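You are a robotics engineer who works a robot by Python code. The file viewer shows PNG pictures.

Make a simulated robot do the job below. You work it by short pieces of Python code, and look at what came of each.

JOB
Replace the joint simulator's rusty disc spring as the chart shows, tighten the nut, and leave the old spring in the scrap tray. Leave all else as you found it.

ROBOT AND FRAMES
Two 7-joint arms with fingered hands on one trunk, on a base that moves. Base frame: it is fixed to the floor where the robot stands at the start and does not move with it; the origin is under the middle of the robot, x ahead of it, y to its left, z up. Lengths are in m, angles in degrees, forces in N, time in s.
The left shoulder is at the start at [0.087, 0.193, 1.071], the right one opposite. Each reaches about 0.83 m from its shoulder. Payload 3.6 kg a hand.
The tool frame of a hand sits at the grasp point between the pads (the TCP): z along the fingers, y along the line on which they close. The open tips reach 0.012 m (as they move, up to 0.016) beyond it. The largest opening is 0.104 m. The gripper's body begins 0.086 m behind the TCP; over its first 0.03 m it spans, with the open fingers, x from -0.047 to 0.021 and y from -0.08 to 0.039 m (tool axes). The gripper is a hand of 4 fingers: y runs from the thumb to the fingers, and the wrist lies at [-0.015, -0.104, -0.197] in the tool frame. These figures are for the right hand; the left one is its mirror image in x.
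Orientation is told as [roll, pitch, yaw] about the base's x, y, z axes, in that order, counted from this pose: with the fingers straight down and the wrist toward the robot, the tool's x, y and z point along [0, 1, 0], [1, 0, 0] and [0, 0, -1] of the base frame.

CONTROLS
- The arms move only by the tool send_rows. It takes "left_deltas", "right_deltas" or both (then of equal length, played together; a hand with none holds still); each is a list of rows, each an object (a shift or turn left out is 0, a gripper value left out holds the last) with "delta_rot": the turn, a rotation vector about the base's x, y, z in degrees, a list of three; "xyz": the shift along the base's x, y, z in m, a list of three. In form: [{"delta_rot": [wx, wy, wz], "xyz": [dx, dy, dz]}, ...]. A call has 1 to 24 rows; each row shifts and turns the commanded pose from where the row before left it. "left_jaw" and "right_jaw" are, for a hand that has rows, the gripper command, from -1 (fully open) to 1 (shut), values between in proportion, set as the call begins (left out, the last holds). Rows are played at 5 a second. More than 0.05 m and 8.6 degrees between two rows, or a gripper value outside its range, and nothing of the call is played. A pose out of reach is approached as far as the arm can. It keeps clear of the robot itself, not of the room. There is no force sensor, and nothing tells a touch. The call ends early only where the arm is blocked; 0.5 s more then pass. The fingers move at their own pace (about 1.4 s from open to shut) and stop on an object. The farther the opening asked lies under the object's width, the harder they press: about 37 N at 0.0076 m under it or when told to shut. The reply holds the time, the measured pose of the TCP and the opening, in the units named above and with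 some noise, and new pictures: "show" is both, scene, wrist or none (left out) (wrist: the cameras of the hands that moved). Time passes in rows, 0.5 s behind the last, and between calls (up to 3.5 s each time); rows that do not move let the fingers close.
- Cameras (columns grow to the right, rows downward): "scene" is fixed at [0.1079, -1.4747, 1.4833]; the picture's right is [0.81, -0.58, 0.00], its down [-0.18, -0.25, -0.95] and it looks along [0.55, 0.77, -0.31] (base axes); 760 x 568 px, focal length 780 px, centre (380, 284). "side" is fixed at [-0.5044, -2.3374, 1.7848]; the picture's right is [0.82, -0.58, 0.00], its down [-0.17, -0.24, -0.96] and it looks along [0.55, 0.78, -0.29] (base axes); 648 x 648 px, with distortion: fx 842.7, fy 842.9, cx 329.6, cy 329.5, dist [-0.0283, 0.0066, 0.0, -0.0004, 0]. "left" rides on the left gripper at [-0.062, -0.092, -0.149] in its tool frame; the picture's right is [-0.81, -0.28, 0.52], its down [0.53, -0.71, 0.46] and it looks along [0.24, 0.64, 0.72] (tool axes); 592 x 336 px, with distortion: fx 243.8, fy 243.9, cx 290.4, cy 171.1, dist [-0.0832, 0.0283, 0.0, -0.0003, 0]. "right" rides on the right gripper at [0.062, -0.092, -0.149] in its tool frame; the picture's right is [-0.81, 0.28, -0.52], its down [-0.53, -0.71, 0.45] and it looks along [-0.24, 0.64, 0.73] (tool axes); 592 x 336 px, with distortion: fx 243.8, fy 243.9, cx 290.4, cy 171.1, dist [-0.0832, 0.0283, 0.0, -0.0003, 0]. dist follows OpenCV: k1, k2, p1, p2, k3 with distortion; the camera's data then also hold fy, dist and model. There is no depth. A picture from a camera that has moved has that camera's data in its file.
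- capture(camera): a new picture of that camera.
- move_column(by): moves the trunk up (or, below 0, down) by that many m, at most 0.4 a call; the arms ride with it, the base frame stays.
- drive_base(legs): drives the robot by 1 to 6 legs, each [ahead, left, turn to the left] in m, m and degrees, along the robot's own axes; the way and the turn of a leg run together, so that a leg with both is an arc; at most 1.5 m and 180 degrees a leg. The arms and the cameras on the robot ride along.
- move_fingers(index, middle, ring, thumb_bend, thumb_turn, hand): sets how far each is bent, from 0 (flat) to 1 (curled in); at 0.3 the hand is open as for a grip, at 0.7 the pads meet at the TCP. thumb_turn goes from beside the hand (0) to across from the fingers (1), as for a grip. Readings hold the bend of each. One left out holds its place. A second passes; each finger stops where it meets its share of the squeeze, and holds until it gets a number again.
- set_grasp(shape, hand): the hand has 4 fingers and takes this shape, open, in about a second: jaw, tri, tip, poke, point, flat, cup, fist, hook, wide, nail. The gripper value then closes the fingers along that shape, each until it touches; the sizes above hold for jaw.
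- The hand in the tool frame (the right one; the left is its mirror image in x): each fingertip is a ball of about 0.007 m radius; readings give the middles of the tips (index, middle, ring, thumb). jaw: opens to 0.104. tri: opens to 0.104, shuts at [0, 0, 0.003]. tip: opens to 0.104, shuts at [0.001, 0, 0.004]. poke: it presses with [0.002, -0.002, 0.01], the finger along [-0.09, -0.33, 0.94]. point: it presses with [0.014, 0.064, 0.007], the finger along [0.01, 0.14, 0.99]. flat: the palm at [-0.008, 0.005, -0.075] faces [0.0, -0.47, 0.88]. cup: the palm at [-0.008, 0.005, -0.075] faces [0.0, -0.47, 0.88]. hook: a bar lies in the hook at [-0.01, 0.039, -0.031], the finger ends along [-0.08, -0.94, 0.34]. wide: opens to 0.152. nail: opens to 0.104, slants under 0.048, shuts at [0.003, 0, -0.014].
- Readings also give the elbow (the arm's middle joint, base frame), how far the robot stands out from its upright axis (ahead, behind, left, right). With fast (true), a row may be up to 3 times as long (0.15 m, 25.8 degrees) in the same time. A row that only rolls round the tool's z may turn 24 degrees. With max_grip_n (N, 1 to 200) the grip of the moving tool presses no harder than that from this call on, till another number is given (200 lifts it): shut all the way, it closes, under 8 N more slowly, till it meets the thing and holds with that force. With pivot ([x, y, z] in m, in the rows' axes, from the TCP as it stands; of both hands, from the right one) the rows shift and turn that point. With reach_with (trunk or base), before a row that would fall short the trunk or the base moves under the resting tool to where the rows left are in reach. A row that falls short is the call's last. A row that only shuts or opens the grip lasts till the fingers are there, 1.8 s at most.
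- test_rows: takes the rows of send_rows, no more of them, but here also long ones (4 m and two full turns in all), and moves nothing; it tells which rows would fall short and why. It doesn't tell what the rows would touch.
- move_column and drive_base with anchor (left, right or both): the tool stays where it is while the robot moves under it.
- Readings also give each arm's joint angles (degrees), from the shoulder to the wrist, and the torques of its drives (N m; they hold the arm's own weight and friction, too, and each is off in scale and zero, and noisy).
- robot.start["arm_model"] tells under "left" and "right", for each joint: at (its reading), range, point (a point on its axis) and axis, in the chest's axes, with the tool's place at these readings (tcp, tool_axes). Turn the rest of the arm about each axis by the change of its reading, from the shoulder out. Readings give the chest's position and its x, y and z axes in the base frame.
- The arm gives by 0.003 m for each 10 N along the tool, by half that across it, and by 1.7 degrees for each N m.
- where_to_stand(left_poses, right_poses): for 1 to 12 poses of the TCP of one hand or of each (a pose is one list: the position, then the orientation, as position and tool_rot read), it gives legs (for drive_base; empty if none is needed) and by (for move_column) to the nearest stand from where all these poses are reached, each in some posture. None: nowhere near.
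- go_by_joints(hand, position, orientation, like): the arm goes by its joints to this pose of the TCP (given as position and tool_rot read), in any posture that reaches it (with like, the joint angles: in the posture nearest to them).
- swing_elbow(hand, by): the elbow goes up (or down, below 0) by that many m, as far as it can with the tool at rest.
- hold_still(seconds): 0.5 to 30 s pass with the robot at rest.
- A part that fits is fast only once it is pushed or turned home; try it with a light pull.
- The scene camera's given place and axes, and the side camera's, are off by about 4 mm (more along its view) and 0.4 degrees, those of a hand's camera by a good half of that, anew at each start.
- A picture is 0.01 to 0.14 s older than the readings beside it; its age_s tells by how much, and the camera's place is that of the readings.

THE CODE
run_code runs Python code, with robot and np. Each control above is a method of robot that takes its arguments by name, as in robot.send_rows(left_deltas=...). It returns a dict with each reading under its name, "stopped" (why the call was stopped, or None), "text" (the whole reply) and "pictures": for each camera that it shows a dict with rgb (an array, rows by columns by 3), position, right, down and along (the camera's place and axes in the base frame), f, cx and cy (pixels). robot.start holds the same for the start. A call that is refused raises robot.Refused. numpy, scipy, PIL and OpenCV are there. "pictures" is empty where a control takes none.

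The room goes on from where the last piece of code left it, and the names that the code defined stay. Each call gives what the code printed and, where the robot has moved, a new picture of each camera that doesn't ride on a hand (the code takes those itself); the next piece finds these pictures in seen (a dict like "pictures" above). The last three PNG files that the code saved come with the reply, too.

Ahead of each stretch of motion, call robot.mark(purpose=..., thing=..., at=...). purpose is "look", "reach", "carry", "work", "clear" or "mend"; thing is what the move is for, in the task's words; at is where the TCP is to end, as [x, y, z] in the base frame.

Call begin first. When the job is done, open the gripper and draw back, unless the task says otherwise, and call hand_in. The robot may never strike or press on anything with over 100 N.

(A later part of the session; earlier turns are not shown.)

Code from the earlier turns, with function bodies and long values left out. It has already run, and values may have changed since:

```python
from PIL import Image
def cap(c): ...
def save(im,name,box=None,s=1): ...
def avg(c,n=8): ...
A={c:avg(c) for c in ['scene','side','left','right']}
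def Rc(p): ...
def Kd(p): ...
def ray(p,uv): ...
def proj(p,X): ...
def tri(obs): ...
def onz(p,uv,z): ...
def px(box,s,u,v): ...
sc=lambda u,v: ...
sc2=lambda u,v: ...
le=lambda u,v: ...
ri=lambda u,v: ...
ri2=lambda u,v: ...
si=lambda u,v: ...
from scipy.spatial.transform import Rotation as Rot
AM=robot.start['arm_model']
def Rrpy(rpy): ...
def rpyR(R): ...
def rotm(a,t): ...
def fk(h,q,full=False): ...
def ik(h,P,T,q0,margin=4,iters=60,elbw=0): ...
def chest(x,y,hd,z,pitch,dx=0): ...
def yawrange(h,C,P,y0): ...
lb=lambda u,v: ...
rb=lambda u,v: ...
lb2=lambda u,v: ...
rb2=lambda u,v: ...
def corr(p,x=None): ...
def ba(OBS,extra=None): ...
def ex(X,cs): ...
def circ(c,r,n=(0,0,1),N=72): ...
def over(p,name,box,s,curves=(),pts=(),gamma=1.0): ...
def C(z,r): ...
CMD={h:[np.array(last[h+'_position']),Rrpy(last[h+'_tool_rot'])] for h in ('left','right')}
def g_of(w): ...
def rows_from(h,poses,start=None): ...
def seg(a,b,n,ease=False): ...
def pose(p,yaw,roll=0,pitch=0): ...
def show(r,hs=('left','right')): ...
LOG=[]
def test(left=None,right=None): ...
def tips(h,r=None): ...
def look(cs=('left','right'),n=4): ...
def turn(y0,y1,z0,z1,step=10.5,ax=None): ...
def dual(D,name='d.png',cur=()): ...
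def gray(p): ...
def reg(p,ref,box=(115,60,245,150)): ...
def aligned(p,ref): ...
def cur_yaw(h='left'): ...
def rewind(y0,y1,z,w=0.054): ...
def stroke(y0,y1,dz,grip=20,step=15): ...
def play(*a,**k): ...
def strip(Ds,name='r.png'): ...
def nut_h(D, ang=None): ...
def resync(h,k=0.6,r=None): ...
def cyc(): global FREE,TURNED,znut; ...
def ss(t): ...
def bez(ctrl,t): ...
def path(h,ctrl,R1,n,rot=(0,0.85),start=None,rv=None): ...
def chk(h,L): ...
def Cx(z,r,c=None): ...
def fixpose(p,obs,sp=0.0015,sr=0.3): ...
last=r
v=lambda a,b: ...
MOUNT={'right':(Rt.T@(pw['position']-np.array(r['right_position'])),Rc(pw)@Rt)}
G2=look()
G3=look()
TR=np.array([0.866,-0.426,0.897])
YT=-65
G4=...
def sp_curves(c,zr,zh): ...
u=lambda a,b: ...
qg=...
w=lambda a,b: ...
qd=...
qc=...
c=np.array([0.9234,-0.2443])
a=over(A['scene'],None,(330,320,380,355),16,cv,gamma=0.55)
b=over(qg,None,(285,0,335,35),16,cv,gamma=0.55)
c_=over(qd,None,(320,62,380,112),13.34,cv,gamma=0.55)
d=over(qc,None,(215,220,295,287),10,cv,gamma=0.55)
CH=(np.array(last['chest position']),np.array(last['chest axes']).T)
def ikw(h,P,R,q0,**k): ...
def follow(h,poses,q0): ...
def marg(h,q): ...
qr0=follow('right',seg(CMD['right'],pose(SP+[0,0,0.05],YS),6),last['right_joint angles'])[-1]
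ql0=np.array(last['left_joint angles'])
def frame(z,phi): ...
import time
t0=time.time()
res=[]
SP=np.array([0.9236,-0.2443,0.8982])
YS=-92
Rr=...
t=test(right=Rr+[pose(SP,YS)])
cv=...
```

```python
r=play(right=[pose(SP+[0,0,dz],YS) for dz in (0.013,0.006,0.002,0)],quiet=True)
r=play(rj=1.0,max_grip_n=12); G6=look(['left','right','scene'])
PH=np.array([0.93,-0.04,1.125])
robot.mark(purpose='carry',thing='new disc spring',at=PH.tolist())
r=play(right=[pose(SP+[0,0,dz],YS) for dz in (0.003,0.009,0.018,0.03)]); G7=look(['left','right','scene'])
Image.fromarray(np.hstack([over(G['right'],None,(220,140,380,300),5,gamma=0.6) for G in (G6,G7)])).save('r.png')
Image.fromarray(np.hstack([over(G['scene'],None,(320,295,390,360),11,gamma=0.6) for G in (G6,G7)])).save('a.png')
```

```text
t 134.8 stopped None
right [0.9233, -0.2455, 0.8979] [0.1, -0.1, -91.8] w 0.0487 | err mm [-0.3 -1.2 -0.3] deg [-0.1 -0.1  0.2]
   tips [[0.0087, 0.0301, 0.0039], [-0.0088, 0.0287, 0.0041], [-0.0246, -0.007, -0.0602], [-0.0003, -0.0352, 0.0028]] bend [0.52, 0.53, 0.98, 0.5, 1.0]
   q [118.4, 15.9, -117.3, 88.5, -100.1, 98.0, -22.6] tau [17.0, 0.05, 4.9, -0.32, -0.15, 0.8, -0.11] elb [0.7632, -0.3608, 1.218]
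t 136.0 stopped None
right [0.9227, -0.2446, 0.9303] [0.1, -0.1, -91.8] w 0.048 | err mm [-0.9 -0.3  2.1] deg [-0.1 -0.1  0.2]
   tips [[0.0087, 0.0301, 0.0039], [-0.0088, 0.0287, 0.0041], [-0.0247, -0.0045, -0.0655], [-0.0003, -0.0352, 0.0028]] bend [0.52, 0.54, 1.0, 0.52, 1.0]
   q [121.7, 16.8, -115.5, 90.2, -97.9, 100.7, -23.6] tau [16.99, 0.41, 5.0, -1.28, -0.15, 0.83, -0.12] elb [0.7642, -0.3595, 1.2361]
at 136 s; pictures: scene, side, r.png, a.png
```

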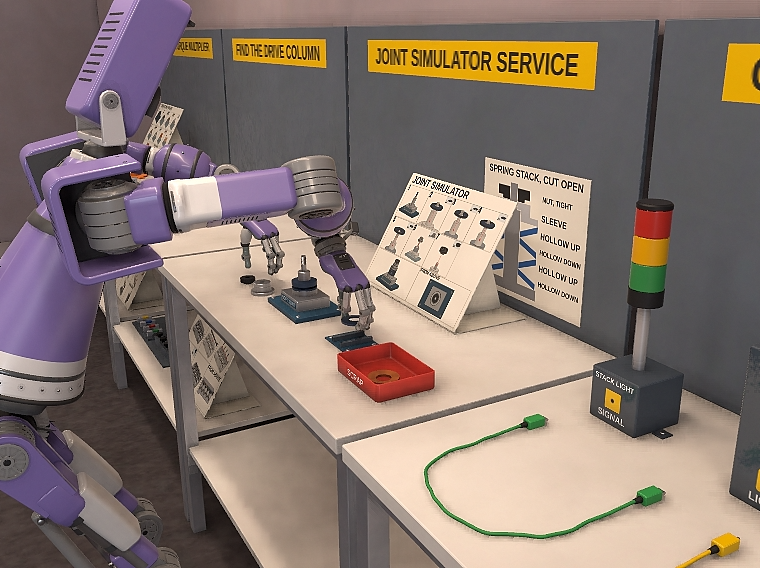

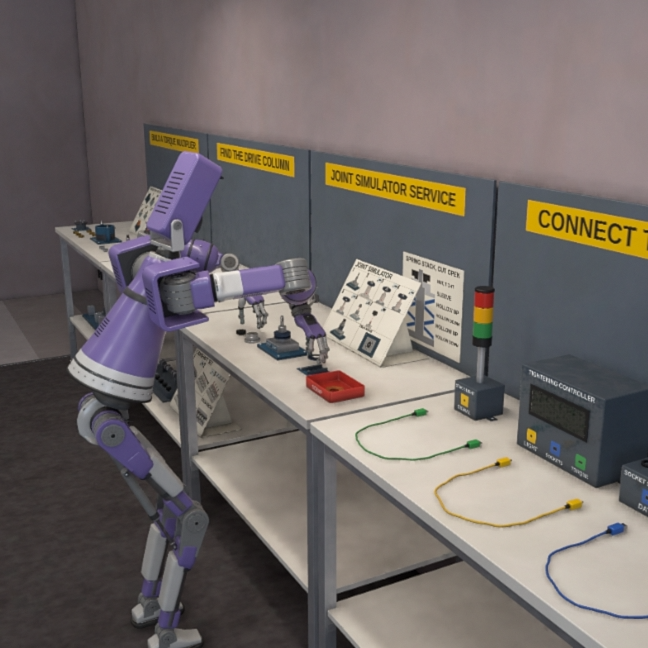

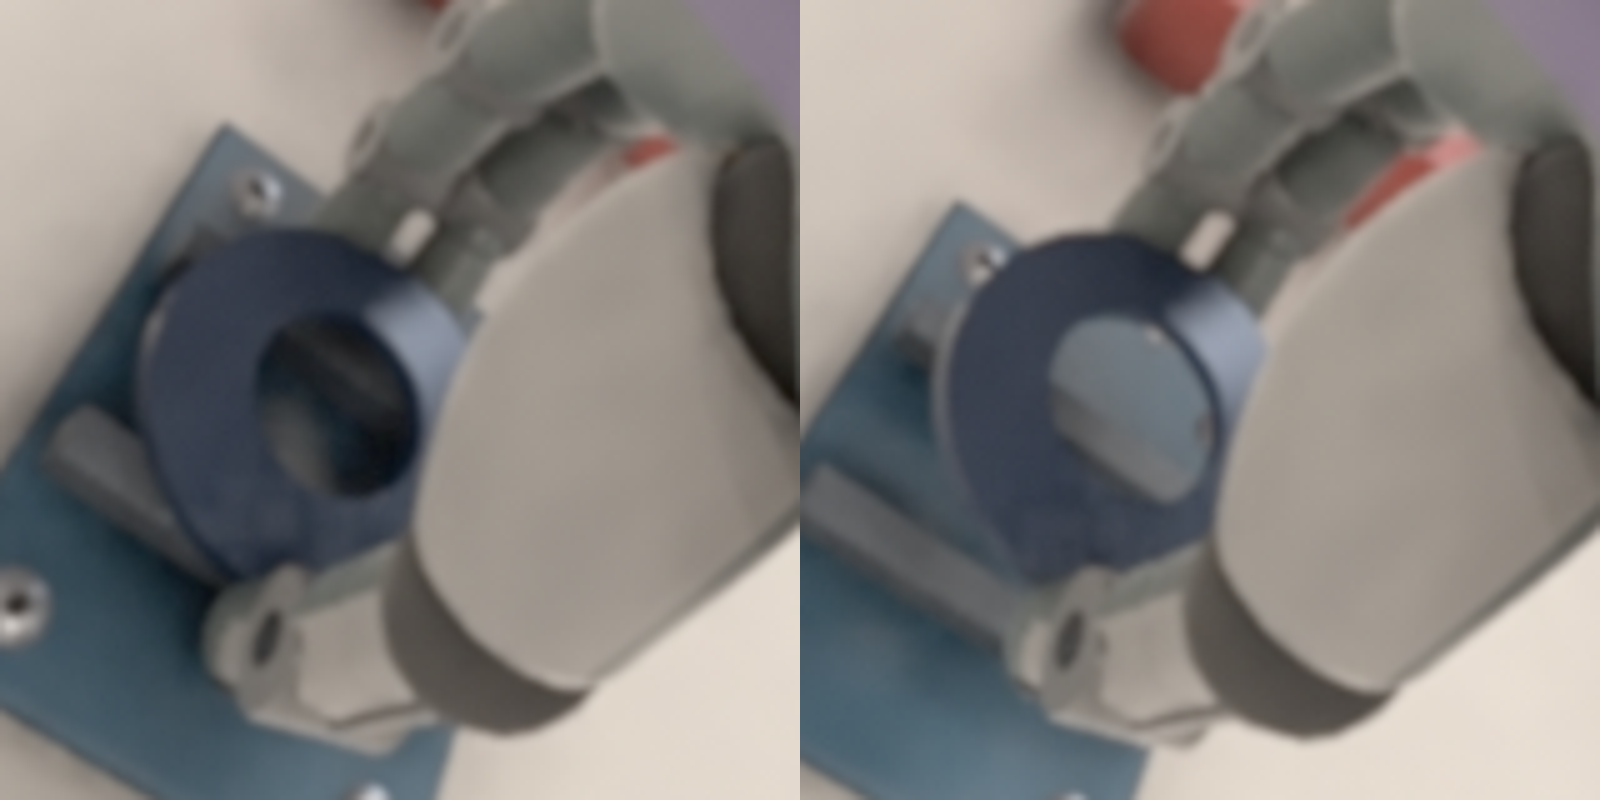

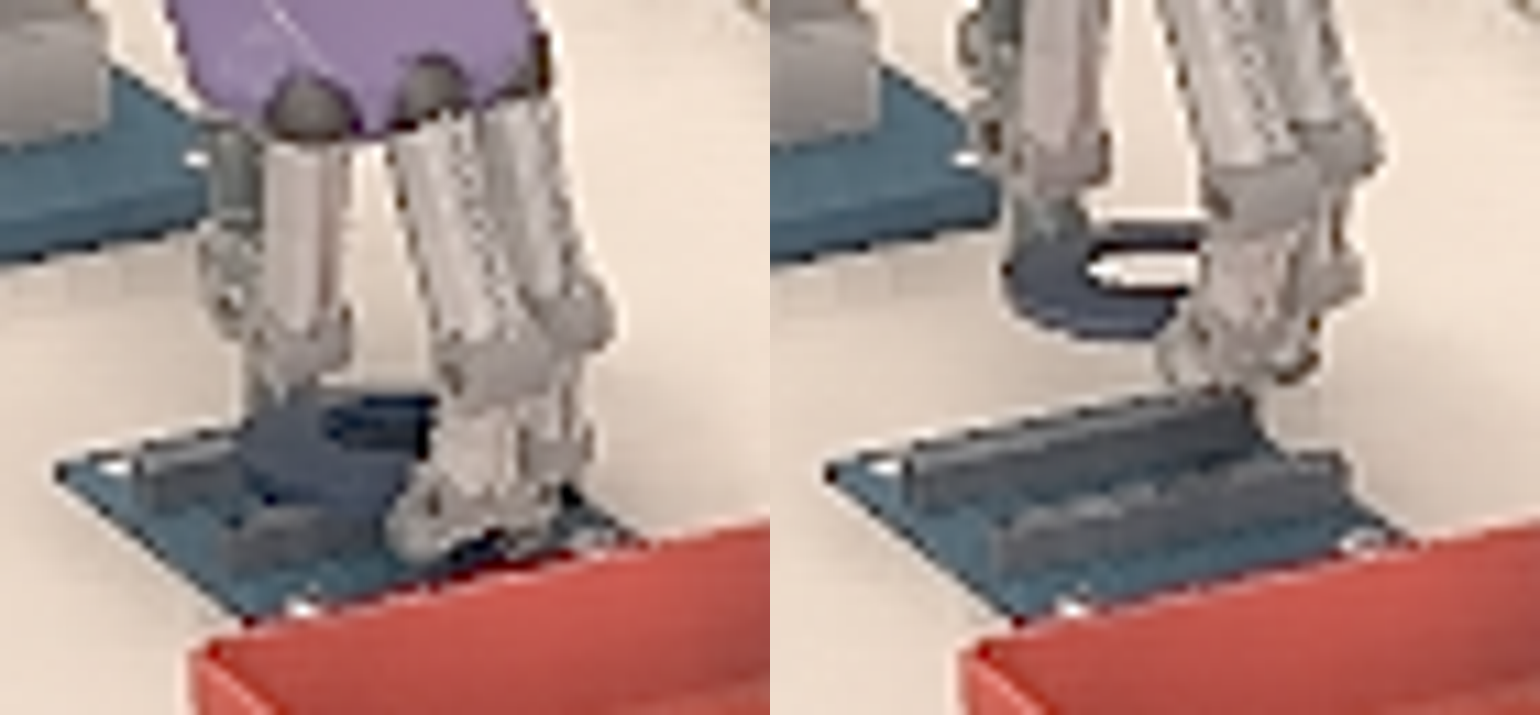

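```python
az,el,phi=68,25,105
zd=np.array([np.cos(np.radians(az))*np.cos(np.radians(el)),np.sin(np.radians(az))*np.cos(np.radians(el)),np.sin(np.radians(el))])
RH=frame(zd,phi); y=rotm(zd,np.radians(-90))@RH[:,1]; LH=np.c_[np.cross(y,-zd),y,-zd]
print(RH.round(2)); print(LH.round(2))
DC=PH+RH@np.array([0,-0.0023,0.003])     # disc's rim centre
PL=DC-LH@np.array([0,-0.001,0.003])
PLpre=PL-LH[:,2]*0.045
Rr=path('right',[[0.923,-0.244,1.02],PH-zd*0.07,PH],RH,20,rot=(0.05,1))
L=path('left',[[0.925,0.17,1.03],PLpre-LH[:,2]*0.05,PLpre],LH,20,rot=(0.05,1))
chk('right',Rr); chk('left',L)
for a,b in list(zip(Rr,L))[::3]+[(Rr[-1],L[-1])]:
    print(a[0].round(3),'wrist',(a[0]+a[1]@[-0.015,-0.104,-0.197]).round(3),'|',b[0].round(3),'wrist',(b[0]+b[1]@[0.015,-0.104,-0.197]).round(3))
t=test(left=L+seg(L[-1],[PL,LH],3),right=Rr+[Rr[-1]]*3)
print(follow('left',L,last['left_joint angles'])[::4].round()); print(follow('right',Rr,last['right_joint angles'])[::4].round())
```

```text
[[ 0.92 -0.19  0.34]
 [-0.21  0.5   0.84]
 [-0.33 -0.84  0.42]]
[[-0.19  0.92 -0.34]
 [ 0.5  -0.21 -0.84]
 [-0.84 -0.33 -0.42]]
max step 0.0204 7.24 20
max step 0.0194 5.57 20
[ 0.924 -0.244  0.934] wrist [ 0.912 -0.14   1.131] | [0.925 0.165 0.95 ] wrist [0.904 0.268 1.147]
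[ 0.923 -0.237  0.965] wrist [ 0.914 -0.187  1.183] | [0.927 0.161 0.981] wrist [0.915 0.278 1.17 ]
[ 0.92  -0.209  1.008] wrist [ 0.911 -0.232  1.23 ] | [0.933 0.143 1.025] wrist [0.929 0.278 1.202]
[ 0.918 -0.166  1.049] wrist [ 0.902 -0.265  1.248] | [0.941 0.112 1.072] wrist [0.939 0.267 1.233]
[ 0.918 -0.117  1.083] wrist [ 0.89  -0.279  1.234] | [0.948 0.074 1.114] wrist [0.943 0.247 1.256]
[ 0.922 -0.073  1.108] wrist [ 0.878 -0.274  1.196] | [0.953 0.036 1.143] wrist [0.937 0.221 1.266]
[ 0.928 -0.045  1.123] wrist [ 0.871 -0.259  1.15 ] | [0.95  0.006 1.15 ] wrist [0.922 0.199 1.258]
[ 0.93  -0.04   1.125] wrist [ 0.869 -0.255  1.135] | [0.949 0.001 1.148] wrist [0.917 0.196 1.253]
every row is in reach
left fingertips at the last pose, as now bent (base frame): [[0.971, -0.053, 1.122], [0.967, -0.044, 1.107], [0.941, 0.024, 1.134], [0.894, -0.03, 1.141]]
right fingertips at the last pose, as now bent (base frame): [[0.932, -0.024, 1.099], [0.916, -0.021, 1.106], [0.883, -0.093, 1.11], [0.936, -0.056, 1.157]]
[[ 126.   76. -116.  104.  117.  -47.  -49.]
 [ 130.   75. -114.  100.  125.  -53.  -37.]
 [ 134.   72. -113.   97.  133.  -57.  -17.]
 [ 138.   69. -113.   97.  138.  -54.    7.]
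 [ 142.   66. -115.  101.  139.  -45.   31.]]
[[ 122.   17. -115.   90.  -97.  101.  -24.]
 [ 124.   29. -105.   95.  -88.   93.  -27.]
 [ 122.   39.  -94.   98.  -75.   83.  -27.]
 [ 113.   44.  -84.  102.  -64.   64.  -26.]
 [ 100.   43.  -77.  106.  -57.   43.  -30.]]
at 136 s; pictures: scene, side
```

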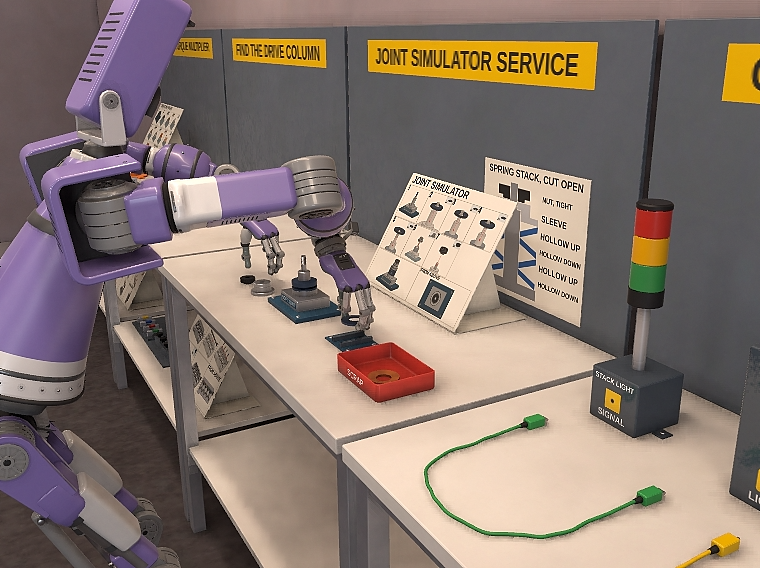

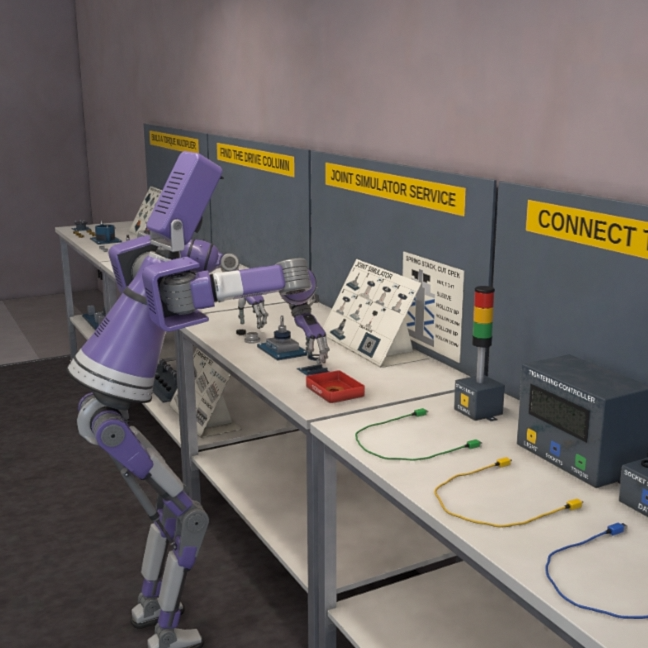

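```python
r=play(left=L,right=Rr,lj=g_of(0.080),show='wrist')
for h in ('left','right'):
    pw=r['pictures'][h]; Rt=Rrpy(r[h+'_tool_rot']); MOUNT[h]=(Rt.T@(pw['position']-np.array(r[h+'_position'])),Rc(pw)@Rt); print(h,MOUNT[h][0].round(4))
H1=look(['left','right','scene'],6)
cv=[circ(DC+zd*0.002,0.028,zd),circ(DC-zd*0.001,0.0138,zd)]
over(H1['left'],'l.png',(240,140,420,320),6,cv,list(tips('left'))+list(tips('right')),gamma=0.6)
over(H1['right'],'r.png',(190,130,380,320),6,cv,list(tips('left'))+list(tips('right')),gamma=0.6)
over(H1['scene'],'a.png',(240,130,400,260),7,cv,list(tips('left'))+list(tips('right')),gamma=0.7)
```

```text
t 141.2 stopped None
left [0.9487, 0.0034, 1.1469] [-63.2, 19.1, -12.6] w 0.0809 | err mm [ 0.   1.9 -1.3] deg [ 0.2 -0.1  0. ]
   tips [[-0.0089, 0.0465, 0.0046], [0.0094, 0.0461, 0.0036], [0.0252, -0.007, -0.0556], [0.0003, -0.0486, 0.0021]] bend [0.39, 0.4, 0.95, 0.39, 0.99]
   q [140.5, 66.6, -116.2, 106.5, 136.5, -36.8, 45.0] tau [10.19, -2.96, 7.86, 0.03, 0.51, 0.74, -0.04] elb [0.6905, 0.3791, 1.2687]
right [0.9305, -0.041, 1.1241] [-142.4, 57.5, 109.8] w 0.0141 | err mm [ 0.5 -1.  -0.9] deg [ 0.2 -0.1 -0.6]
   tips [[0.0085, 0.0119, 0.0042], [-0.0087, 0.0132, 0.0041], [-0.0247, -0.0071, -0.0551], [0.0, -0.0156, 0.0031]] bend [0.67, 0.65, 0.95, 0.64, 1.0]
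   q [87.3, 40.8, -70.6, 106.2, -49.6, 31.5, -40.5] tau [14.56, 1.97, 6.21, 3.05, 0.49, -0.43, -0.13] elb [0.674, -0.4682, 1.1083]
left [-0.0644 -0.0924 -0.1487]
right [ 0.0624 -0.0924 -0.15  ]
at 142 s; pictures: scene, side, l.png, r.png, a.png
```

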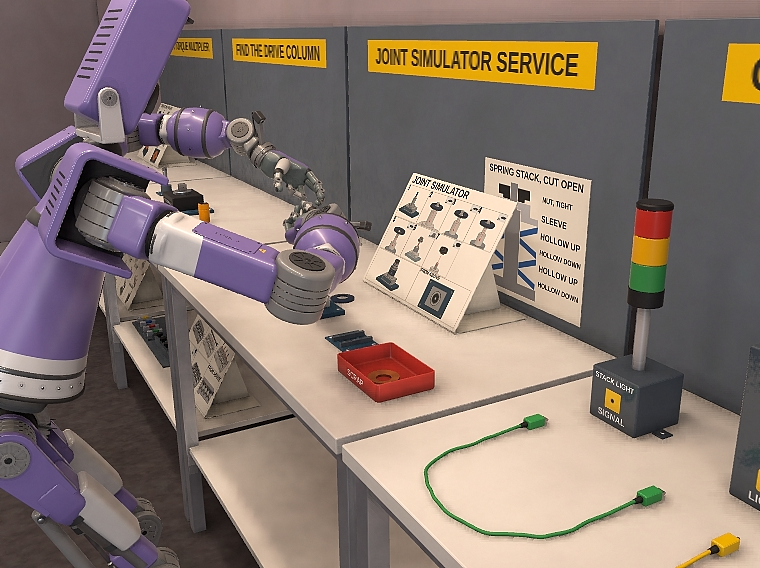

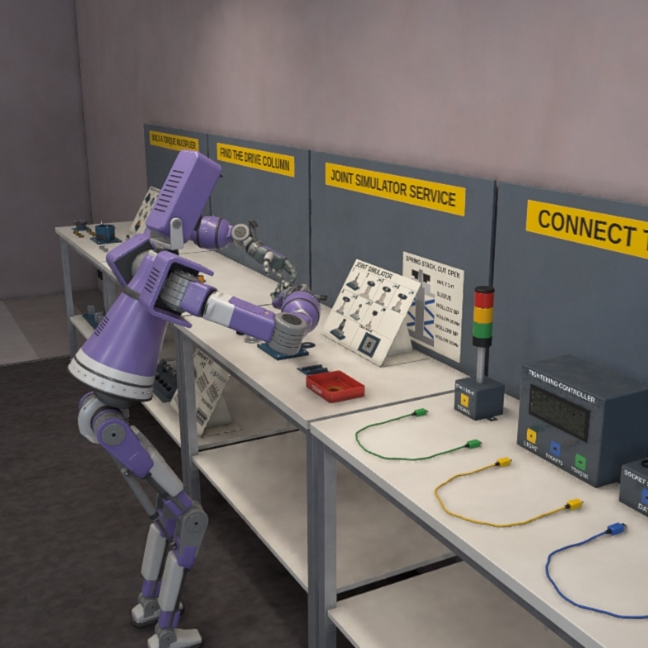

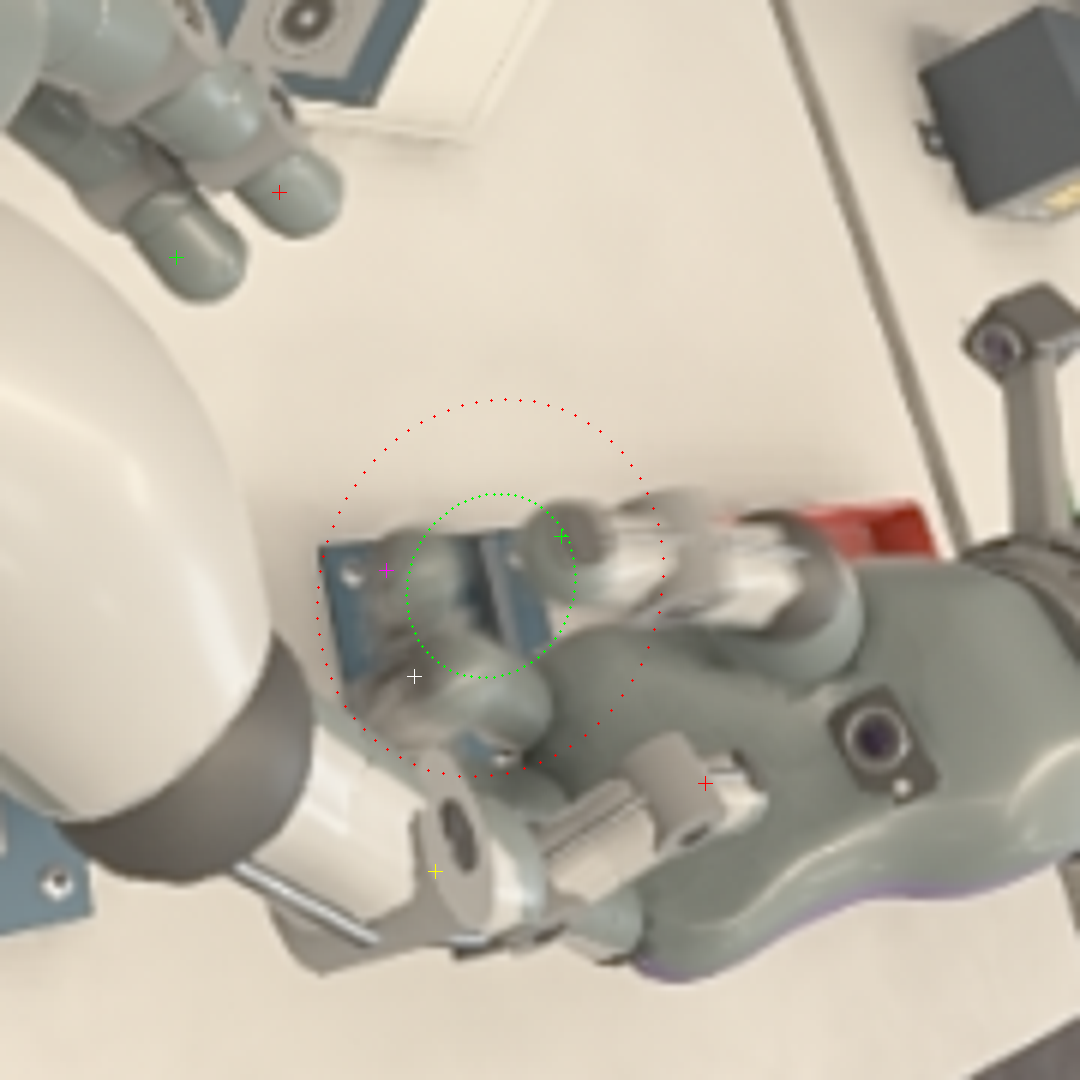

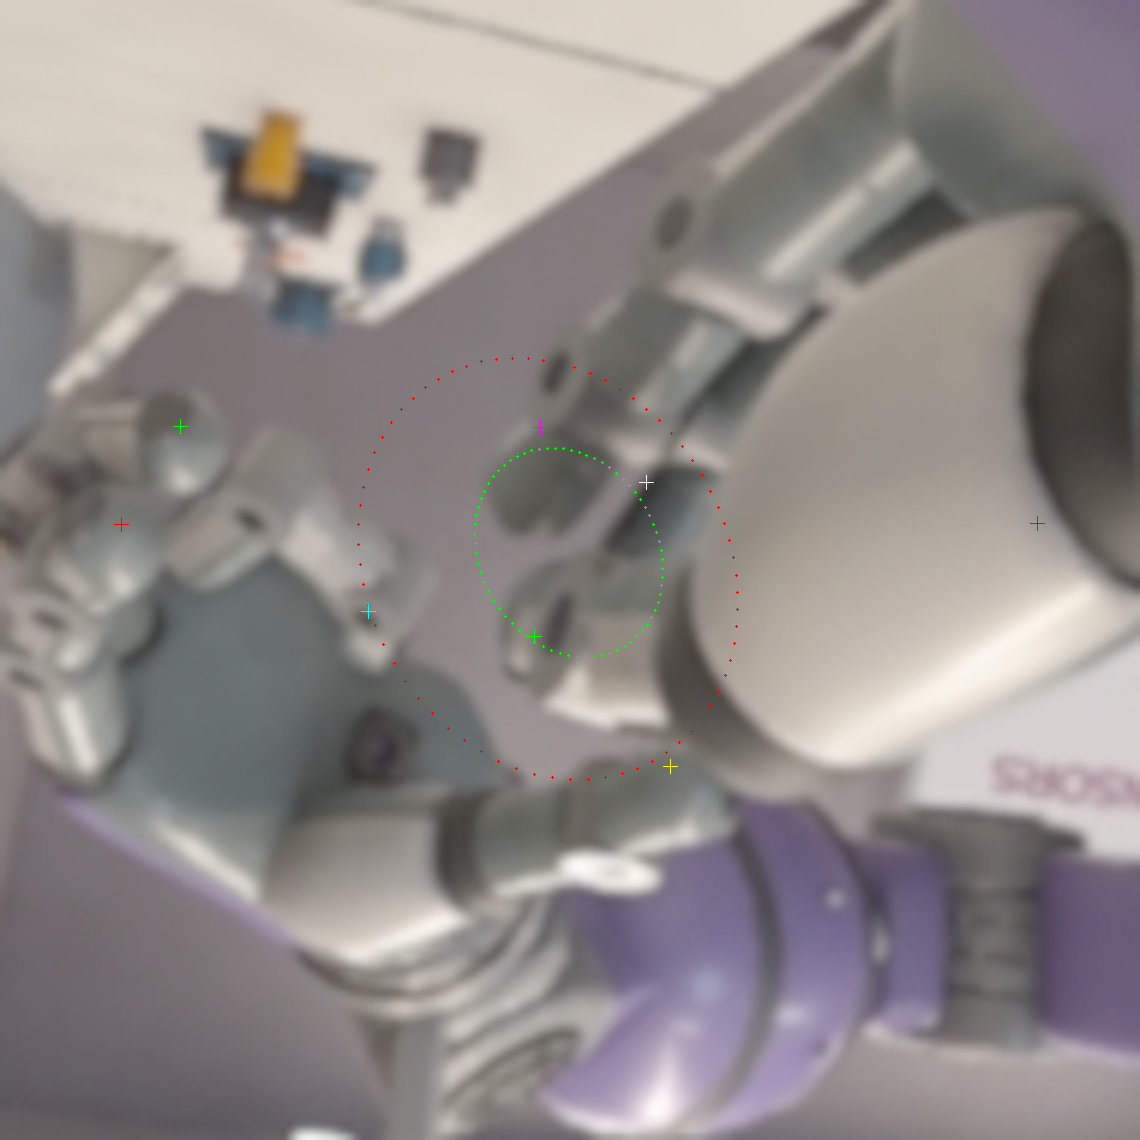

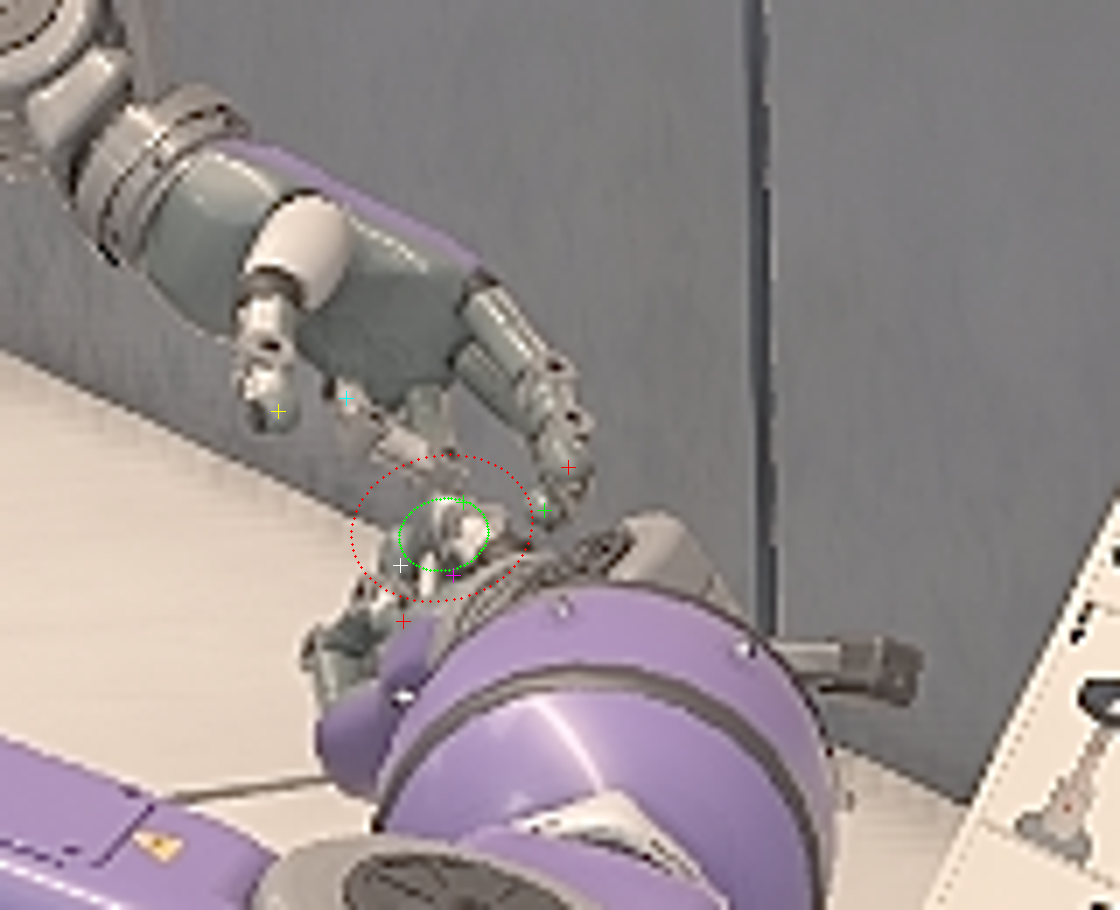

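```python
H2=look(['left','right','scene','side'],6)
save(H2['left'],'l.png',None,2); save(H2['right'],'r.png',None,2)
Image.fromarray(np.hstack([over(Hh['scene'],None,(290,255,410,355),7,gamma=0.8) for Hh in (H1,H2)])).save('a.png')
print(LOG[-1]['text'])
```

```text
clock: 141.2
left_position: [0.9487, 0.0034, 1.1469]
left_tool_rot: [-63.2, 19.1, -12.6]
left_width: 0.0809
left_shape: tri
left_bend: [0.39, 0.4, 0.95, 0.39, 0.99]
left_fingertips: [[-0.0089, 0.0465, 0.0046], [0.0094, 0.0461, 0.0036], [0.0252, -0.007, -0.0556], [0.0003, -0.0486, 0.0021]]
left_joint angles: [140.5, 66.6, -116.2, 106.5, 136.5, -36.8, 45.0]
left_joint torques: [10.19, -2.96, 7.86, 0.03, 0.51, 0.74, -0.04]
left_elbow: [0.6905, 0.3791, 1.2687]
right_position: [0.9305, -0.041, 1.1241]
right_tool_rot: [-142.4, 57.5, 109.8]
right_width: 0.0141
right_shape: tri
right_bend: [0.67, 0.65, 0.95, 0.64, 1.0]
right_fingertips: [[0.0085, 0.0119, 0.0042], [-0.0087, 0.0132, 0.0041], [-0.0247, -0.0071, -0.0551], [0.0, -0.0156, 0.0031]]
right_joint angles: [87.3, 40.8, -70.6, 106.2, -49.6, 31.5, -40.5]
right_joint torques: [14.56, 1.97, 6.21, 3.05, 0.49, -0.43, -0.13]
right_elbow: [0.674, -0.4682, 1.1083]
left joints allow a turn about the tool's z of: [140.0, -120.0]
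right joints allow a turn about the tool's z of: [360.0, -20.0]
trunk travel left (down, up): [-0.441, 0.095]
robot x, y, heading: [0.4338, -0.0581, -7.5]
stands out: [0.578, 0.26, 0.541, 0.447]
chest position: [0.4737, -0.0639, 1.224]
chest axes: [[0.9065, -0.1219, -0.4042], [0.1333, 0.9911, 0.0], [0.4006, -0.0539, 0.9147]]
at 142 s; pictures: l.png, r.png, a.png
```

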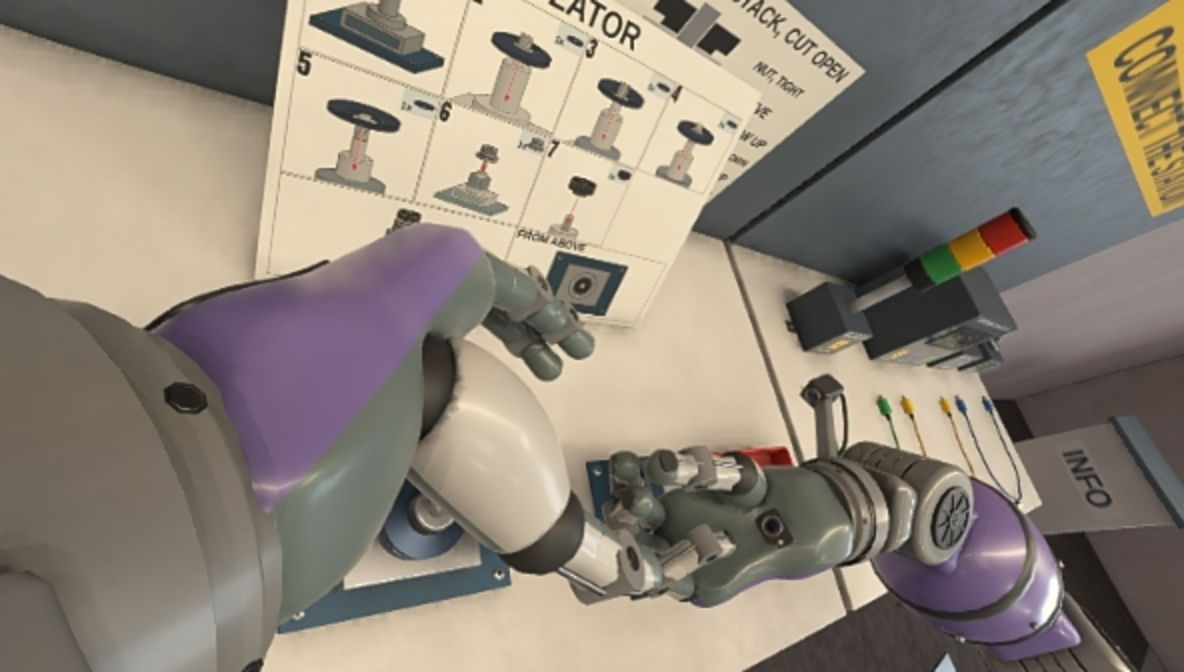

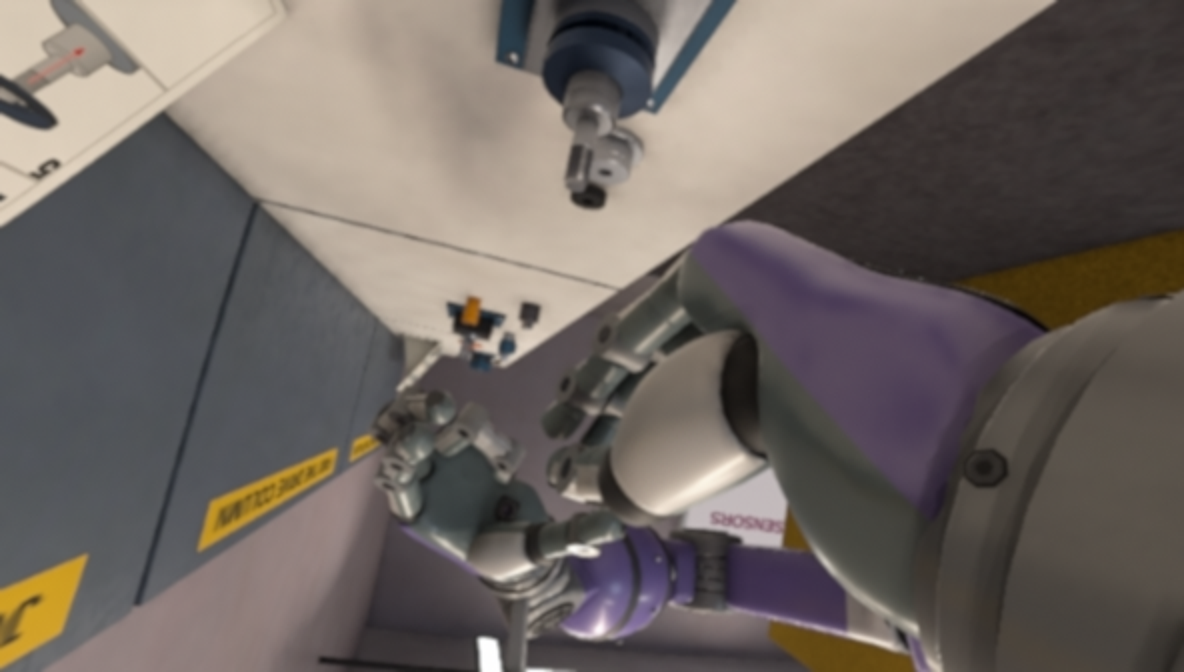

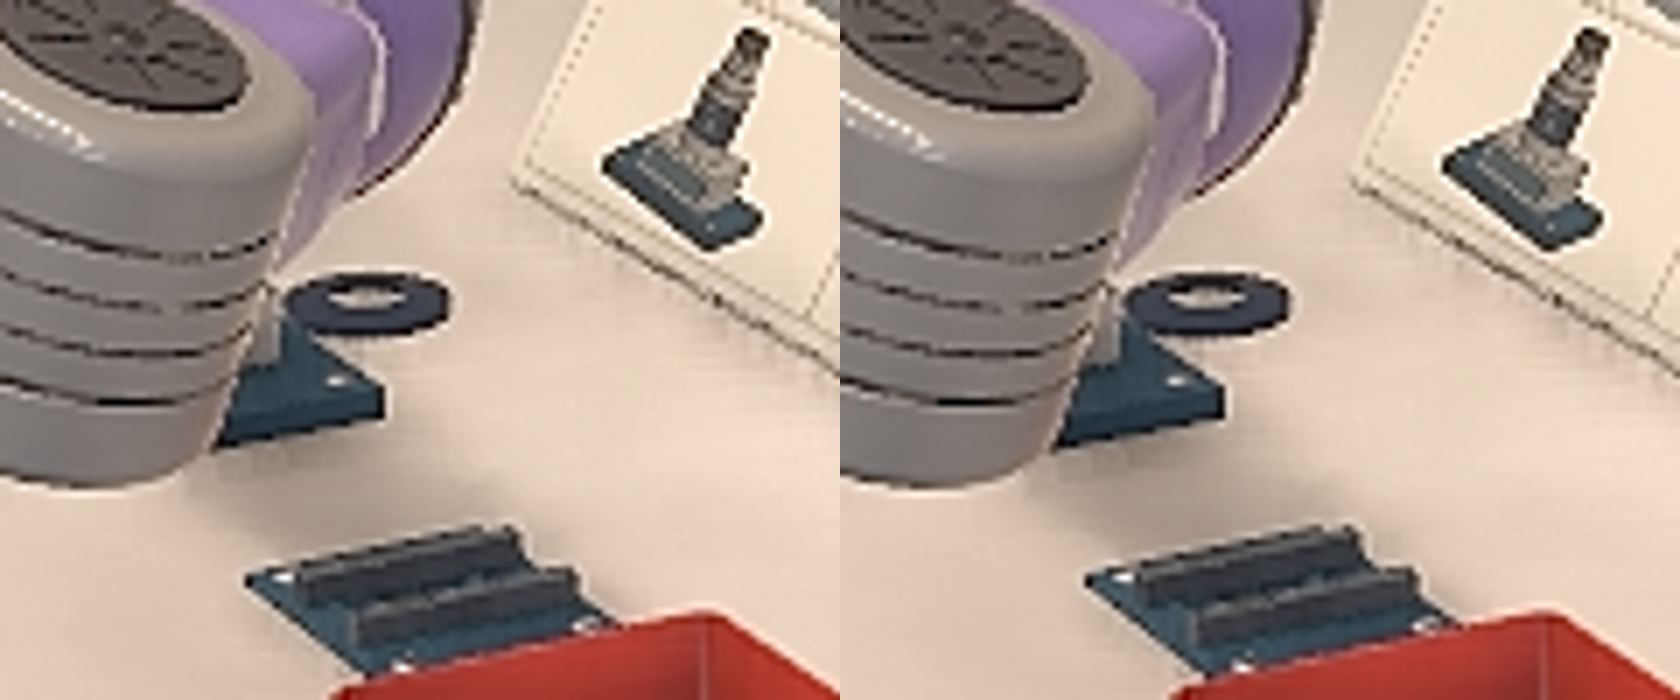

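```python
S2=avg('scene',16); S2['name']='scene'
qs=corr(S2)
cD=onz(qs,px((290,255),7,368,303),0.8835); print(cD)
def disc_curves(c,up):
    if up: return [circ([c[0],c[1],0.8872],0.028),circ([c[0],c[1],0.8832],0.028),circ([c[0],c[1],0.884],0.0138),circ([c[0],c[1],0.880],0.0138)]
    return [circ([c[0],c[1],0.884],0.028),circ([c[0],c[1],0.880],0.028),circ([c[0],c[1],0.8872],0.0138),circ([c[0],c[1],0.8832],0.0138)]
c_up=onz(qs,px((290,255),7,368,304.5),0.8852); c_dn=onz(qs,px((290,255),7,368,304.5),0.882)
print(c_up,c_dn)
box=(326,288,360,308)
Image.fromarray(np.vstack([np.hstack([over(S2,None,box,24,disc_curves(c_up,1),gamma=0.6),over(S2,None,box,24,disc_curves(c_dn,0),gamma=0.6)]),np.hstack([over(S2,None,box,24,gamma=0.6),over(S2,None,(367,366,401,386),24,gamma=0.6)])])).save('a.png')
```

```text
[ 1.05126843 -0.00000929  0.8835    ]
[ 1.04773727 -0.00551437  0.8852    ] [1.05277524 0.00236819 0.882     ]
at 142 s; pictures: a.png
```

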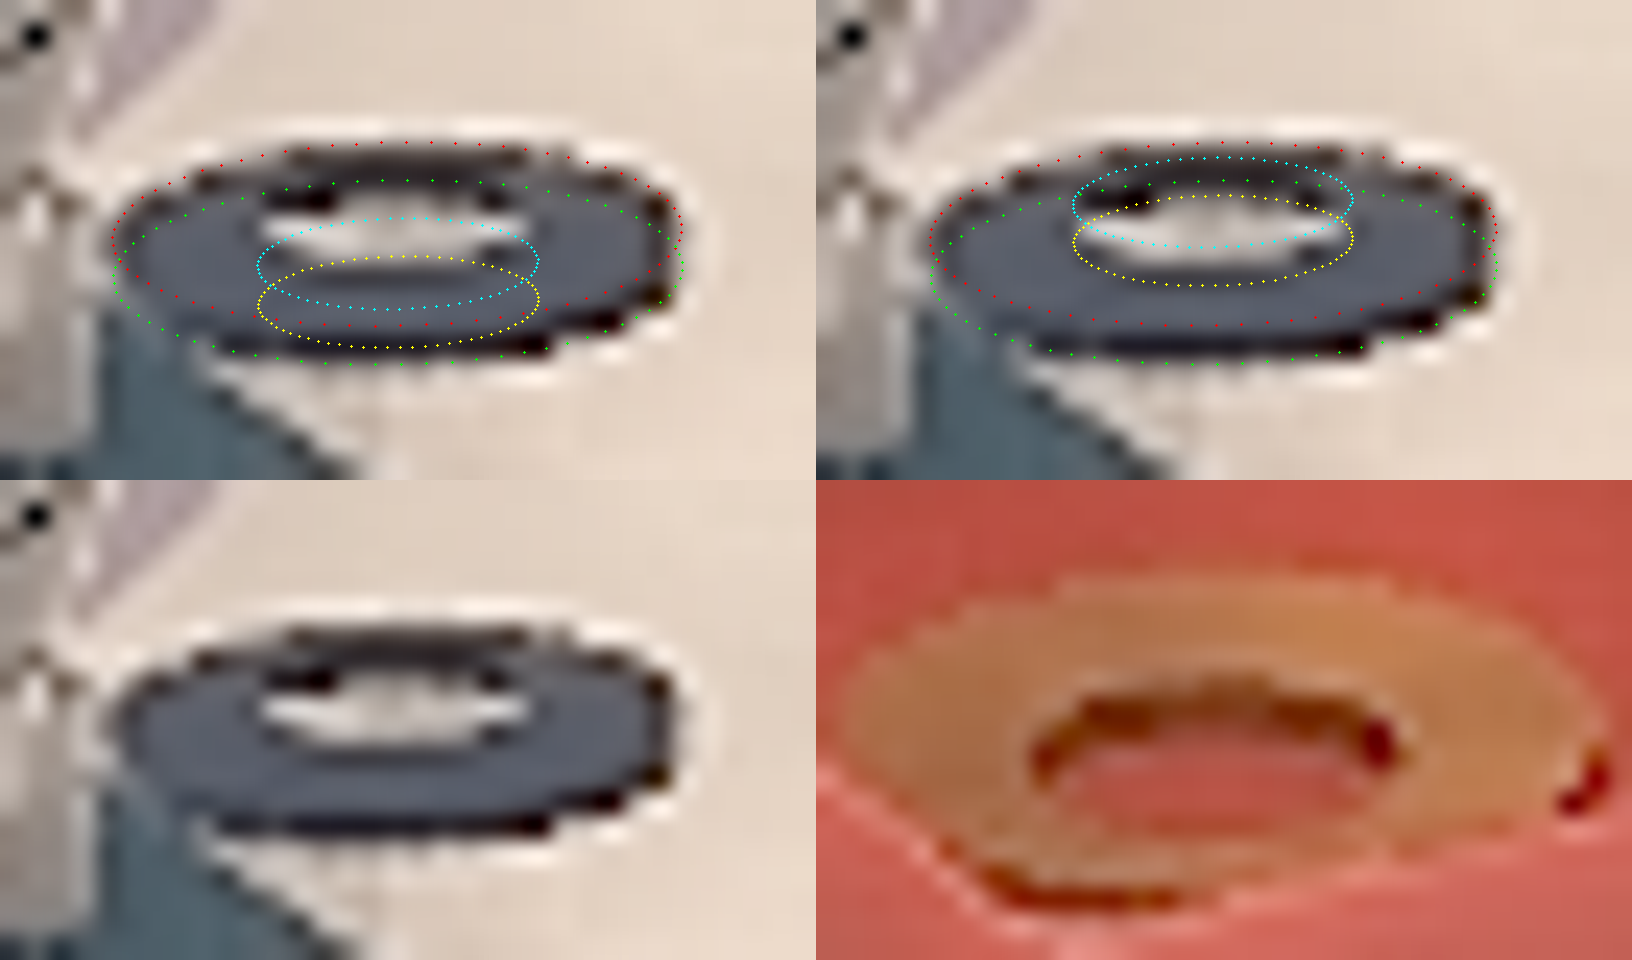

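```python
ims=[over(G['right'],None,(245,170,335,275),6,gamma=0.55) for G in (G2,G3,G4,G6,G7)]
Image.fromarray(np.vstack([np.hstack(ims[:3]),np.hstack(ims[3:]+[ims[0]*0])])).save('r.png')
save(255*(G3['left']['rgb']/255)**0.7,'l.png',(185,0,280,75),13)
save(255*(G7['left']['rgb']/255)**0.7,'l2.png',(255,0,335,45),13)
```

```text
at 142 s; pictures: r.png, l.png, l2.png
```

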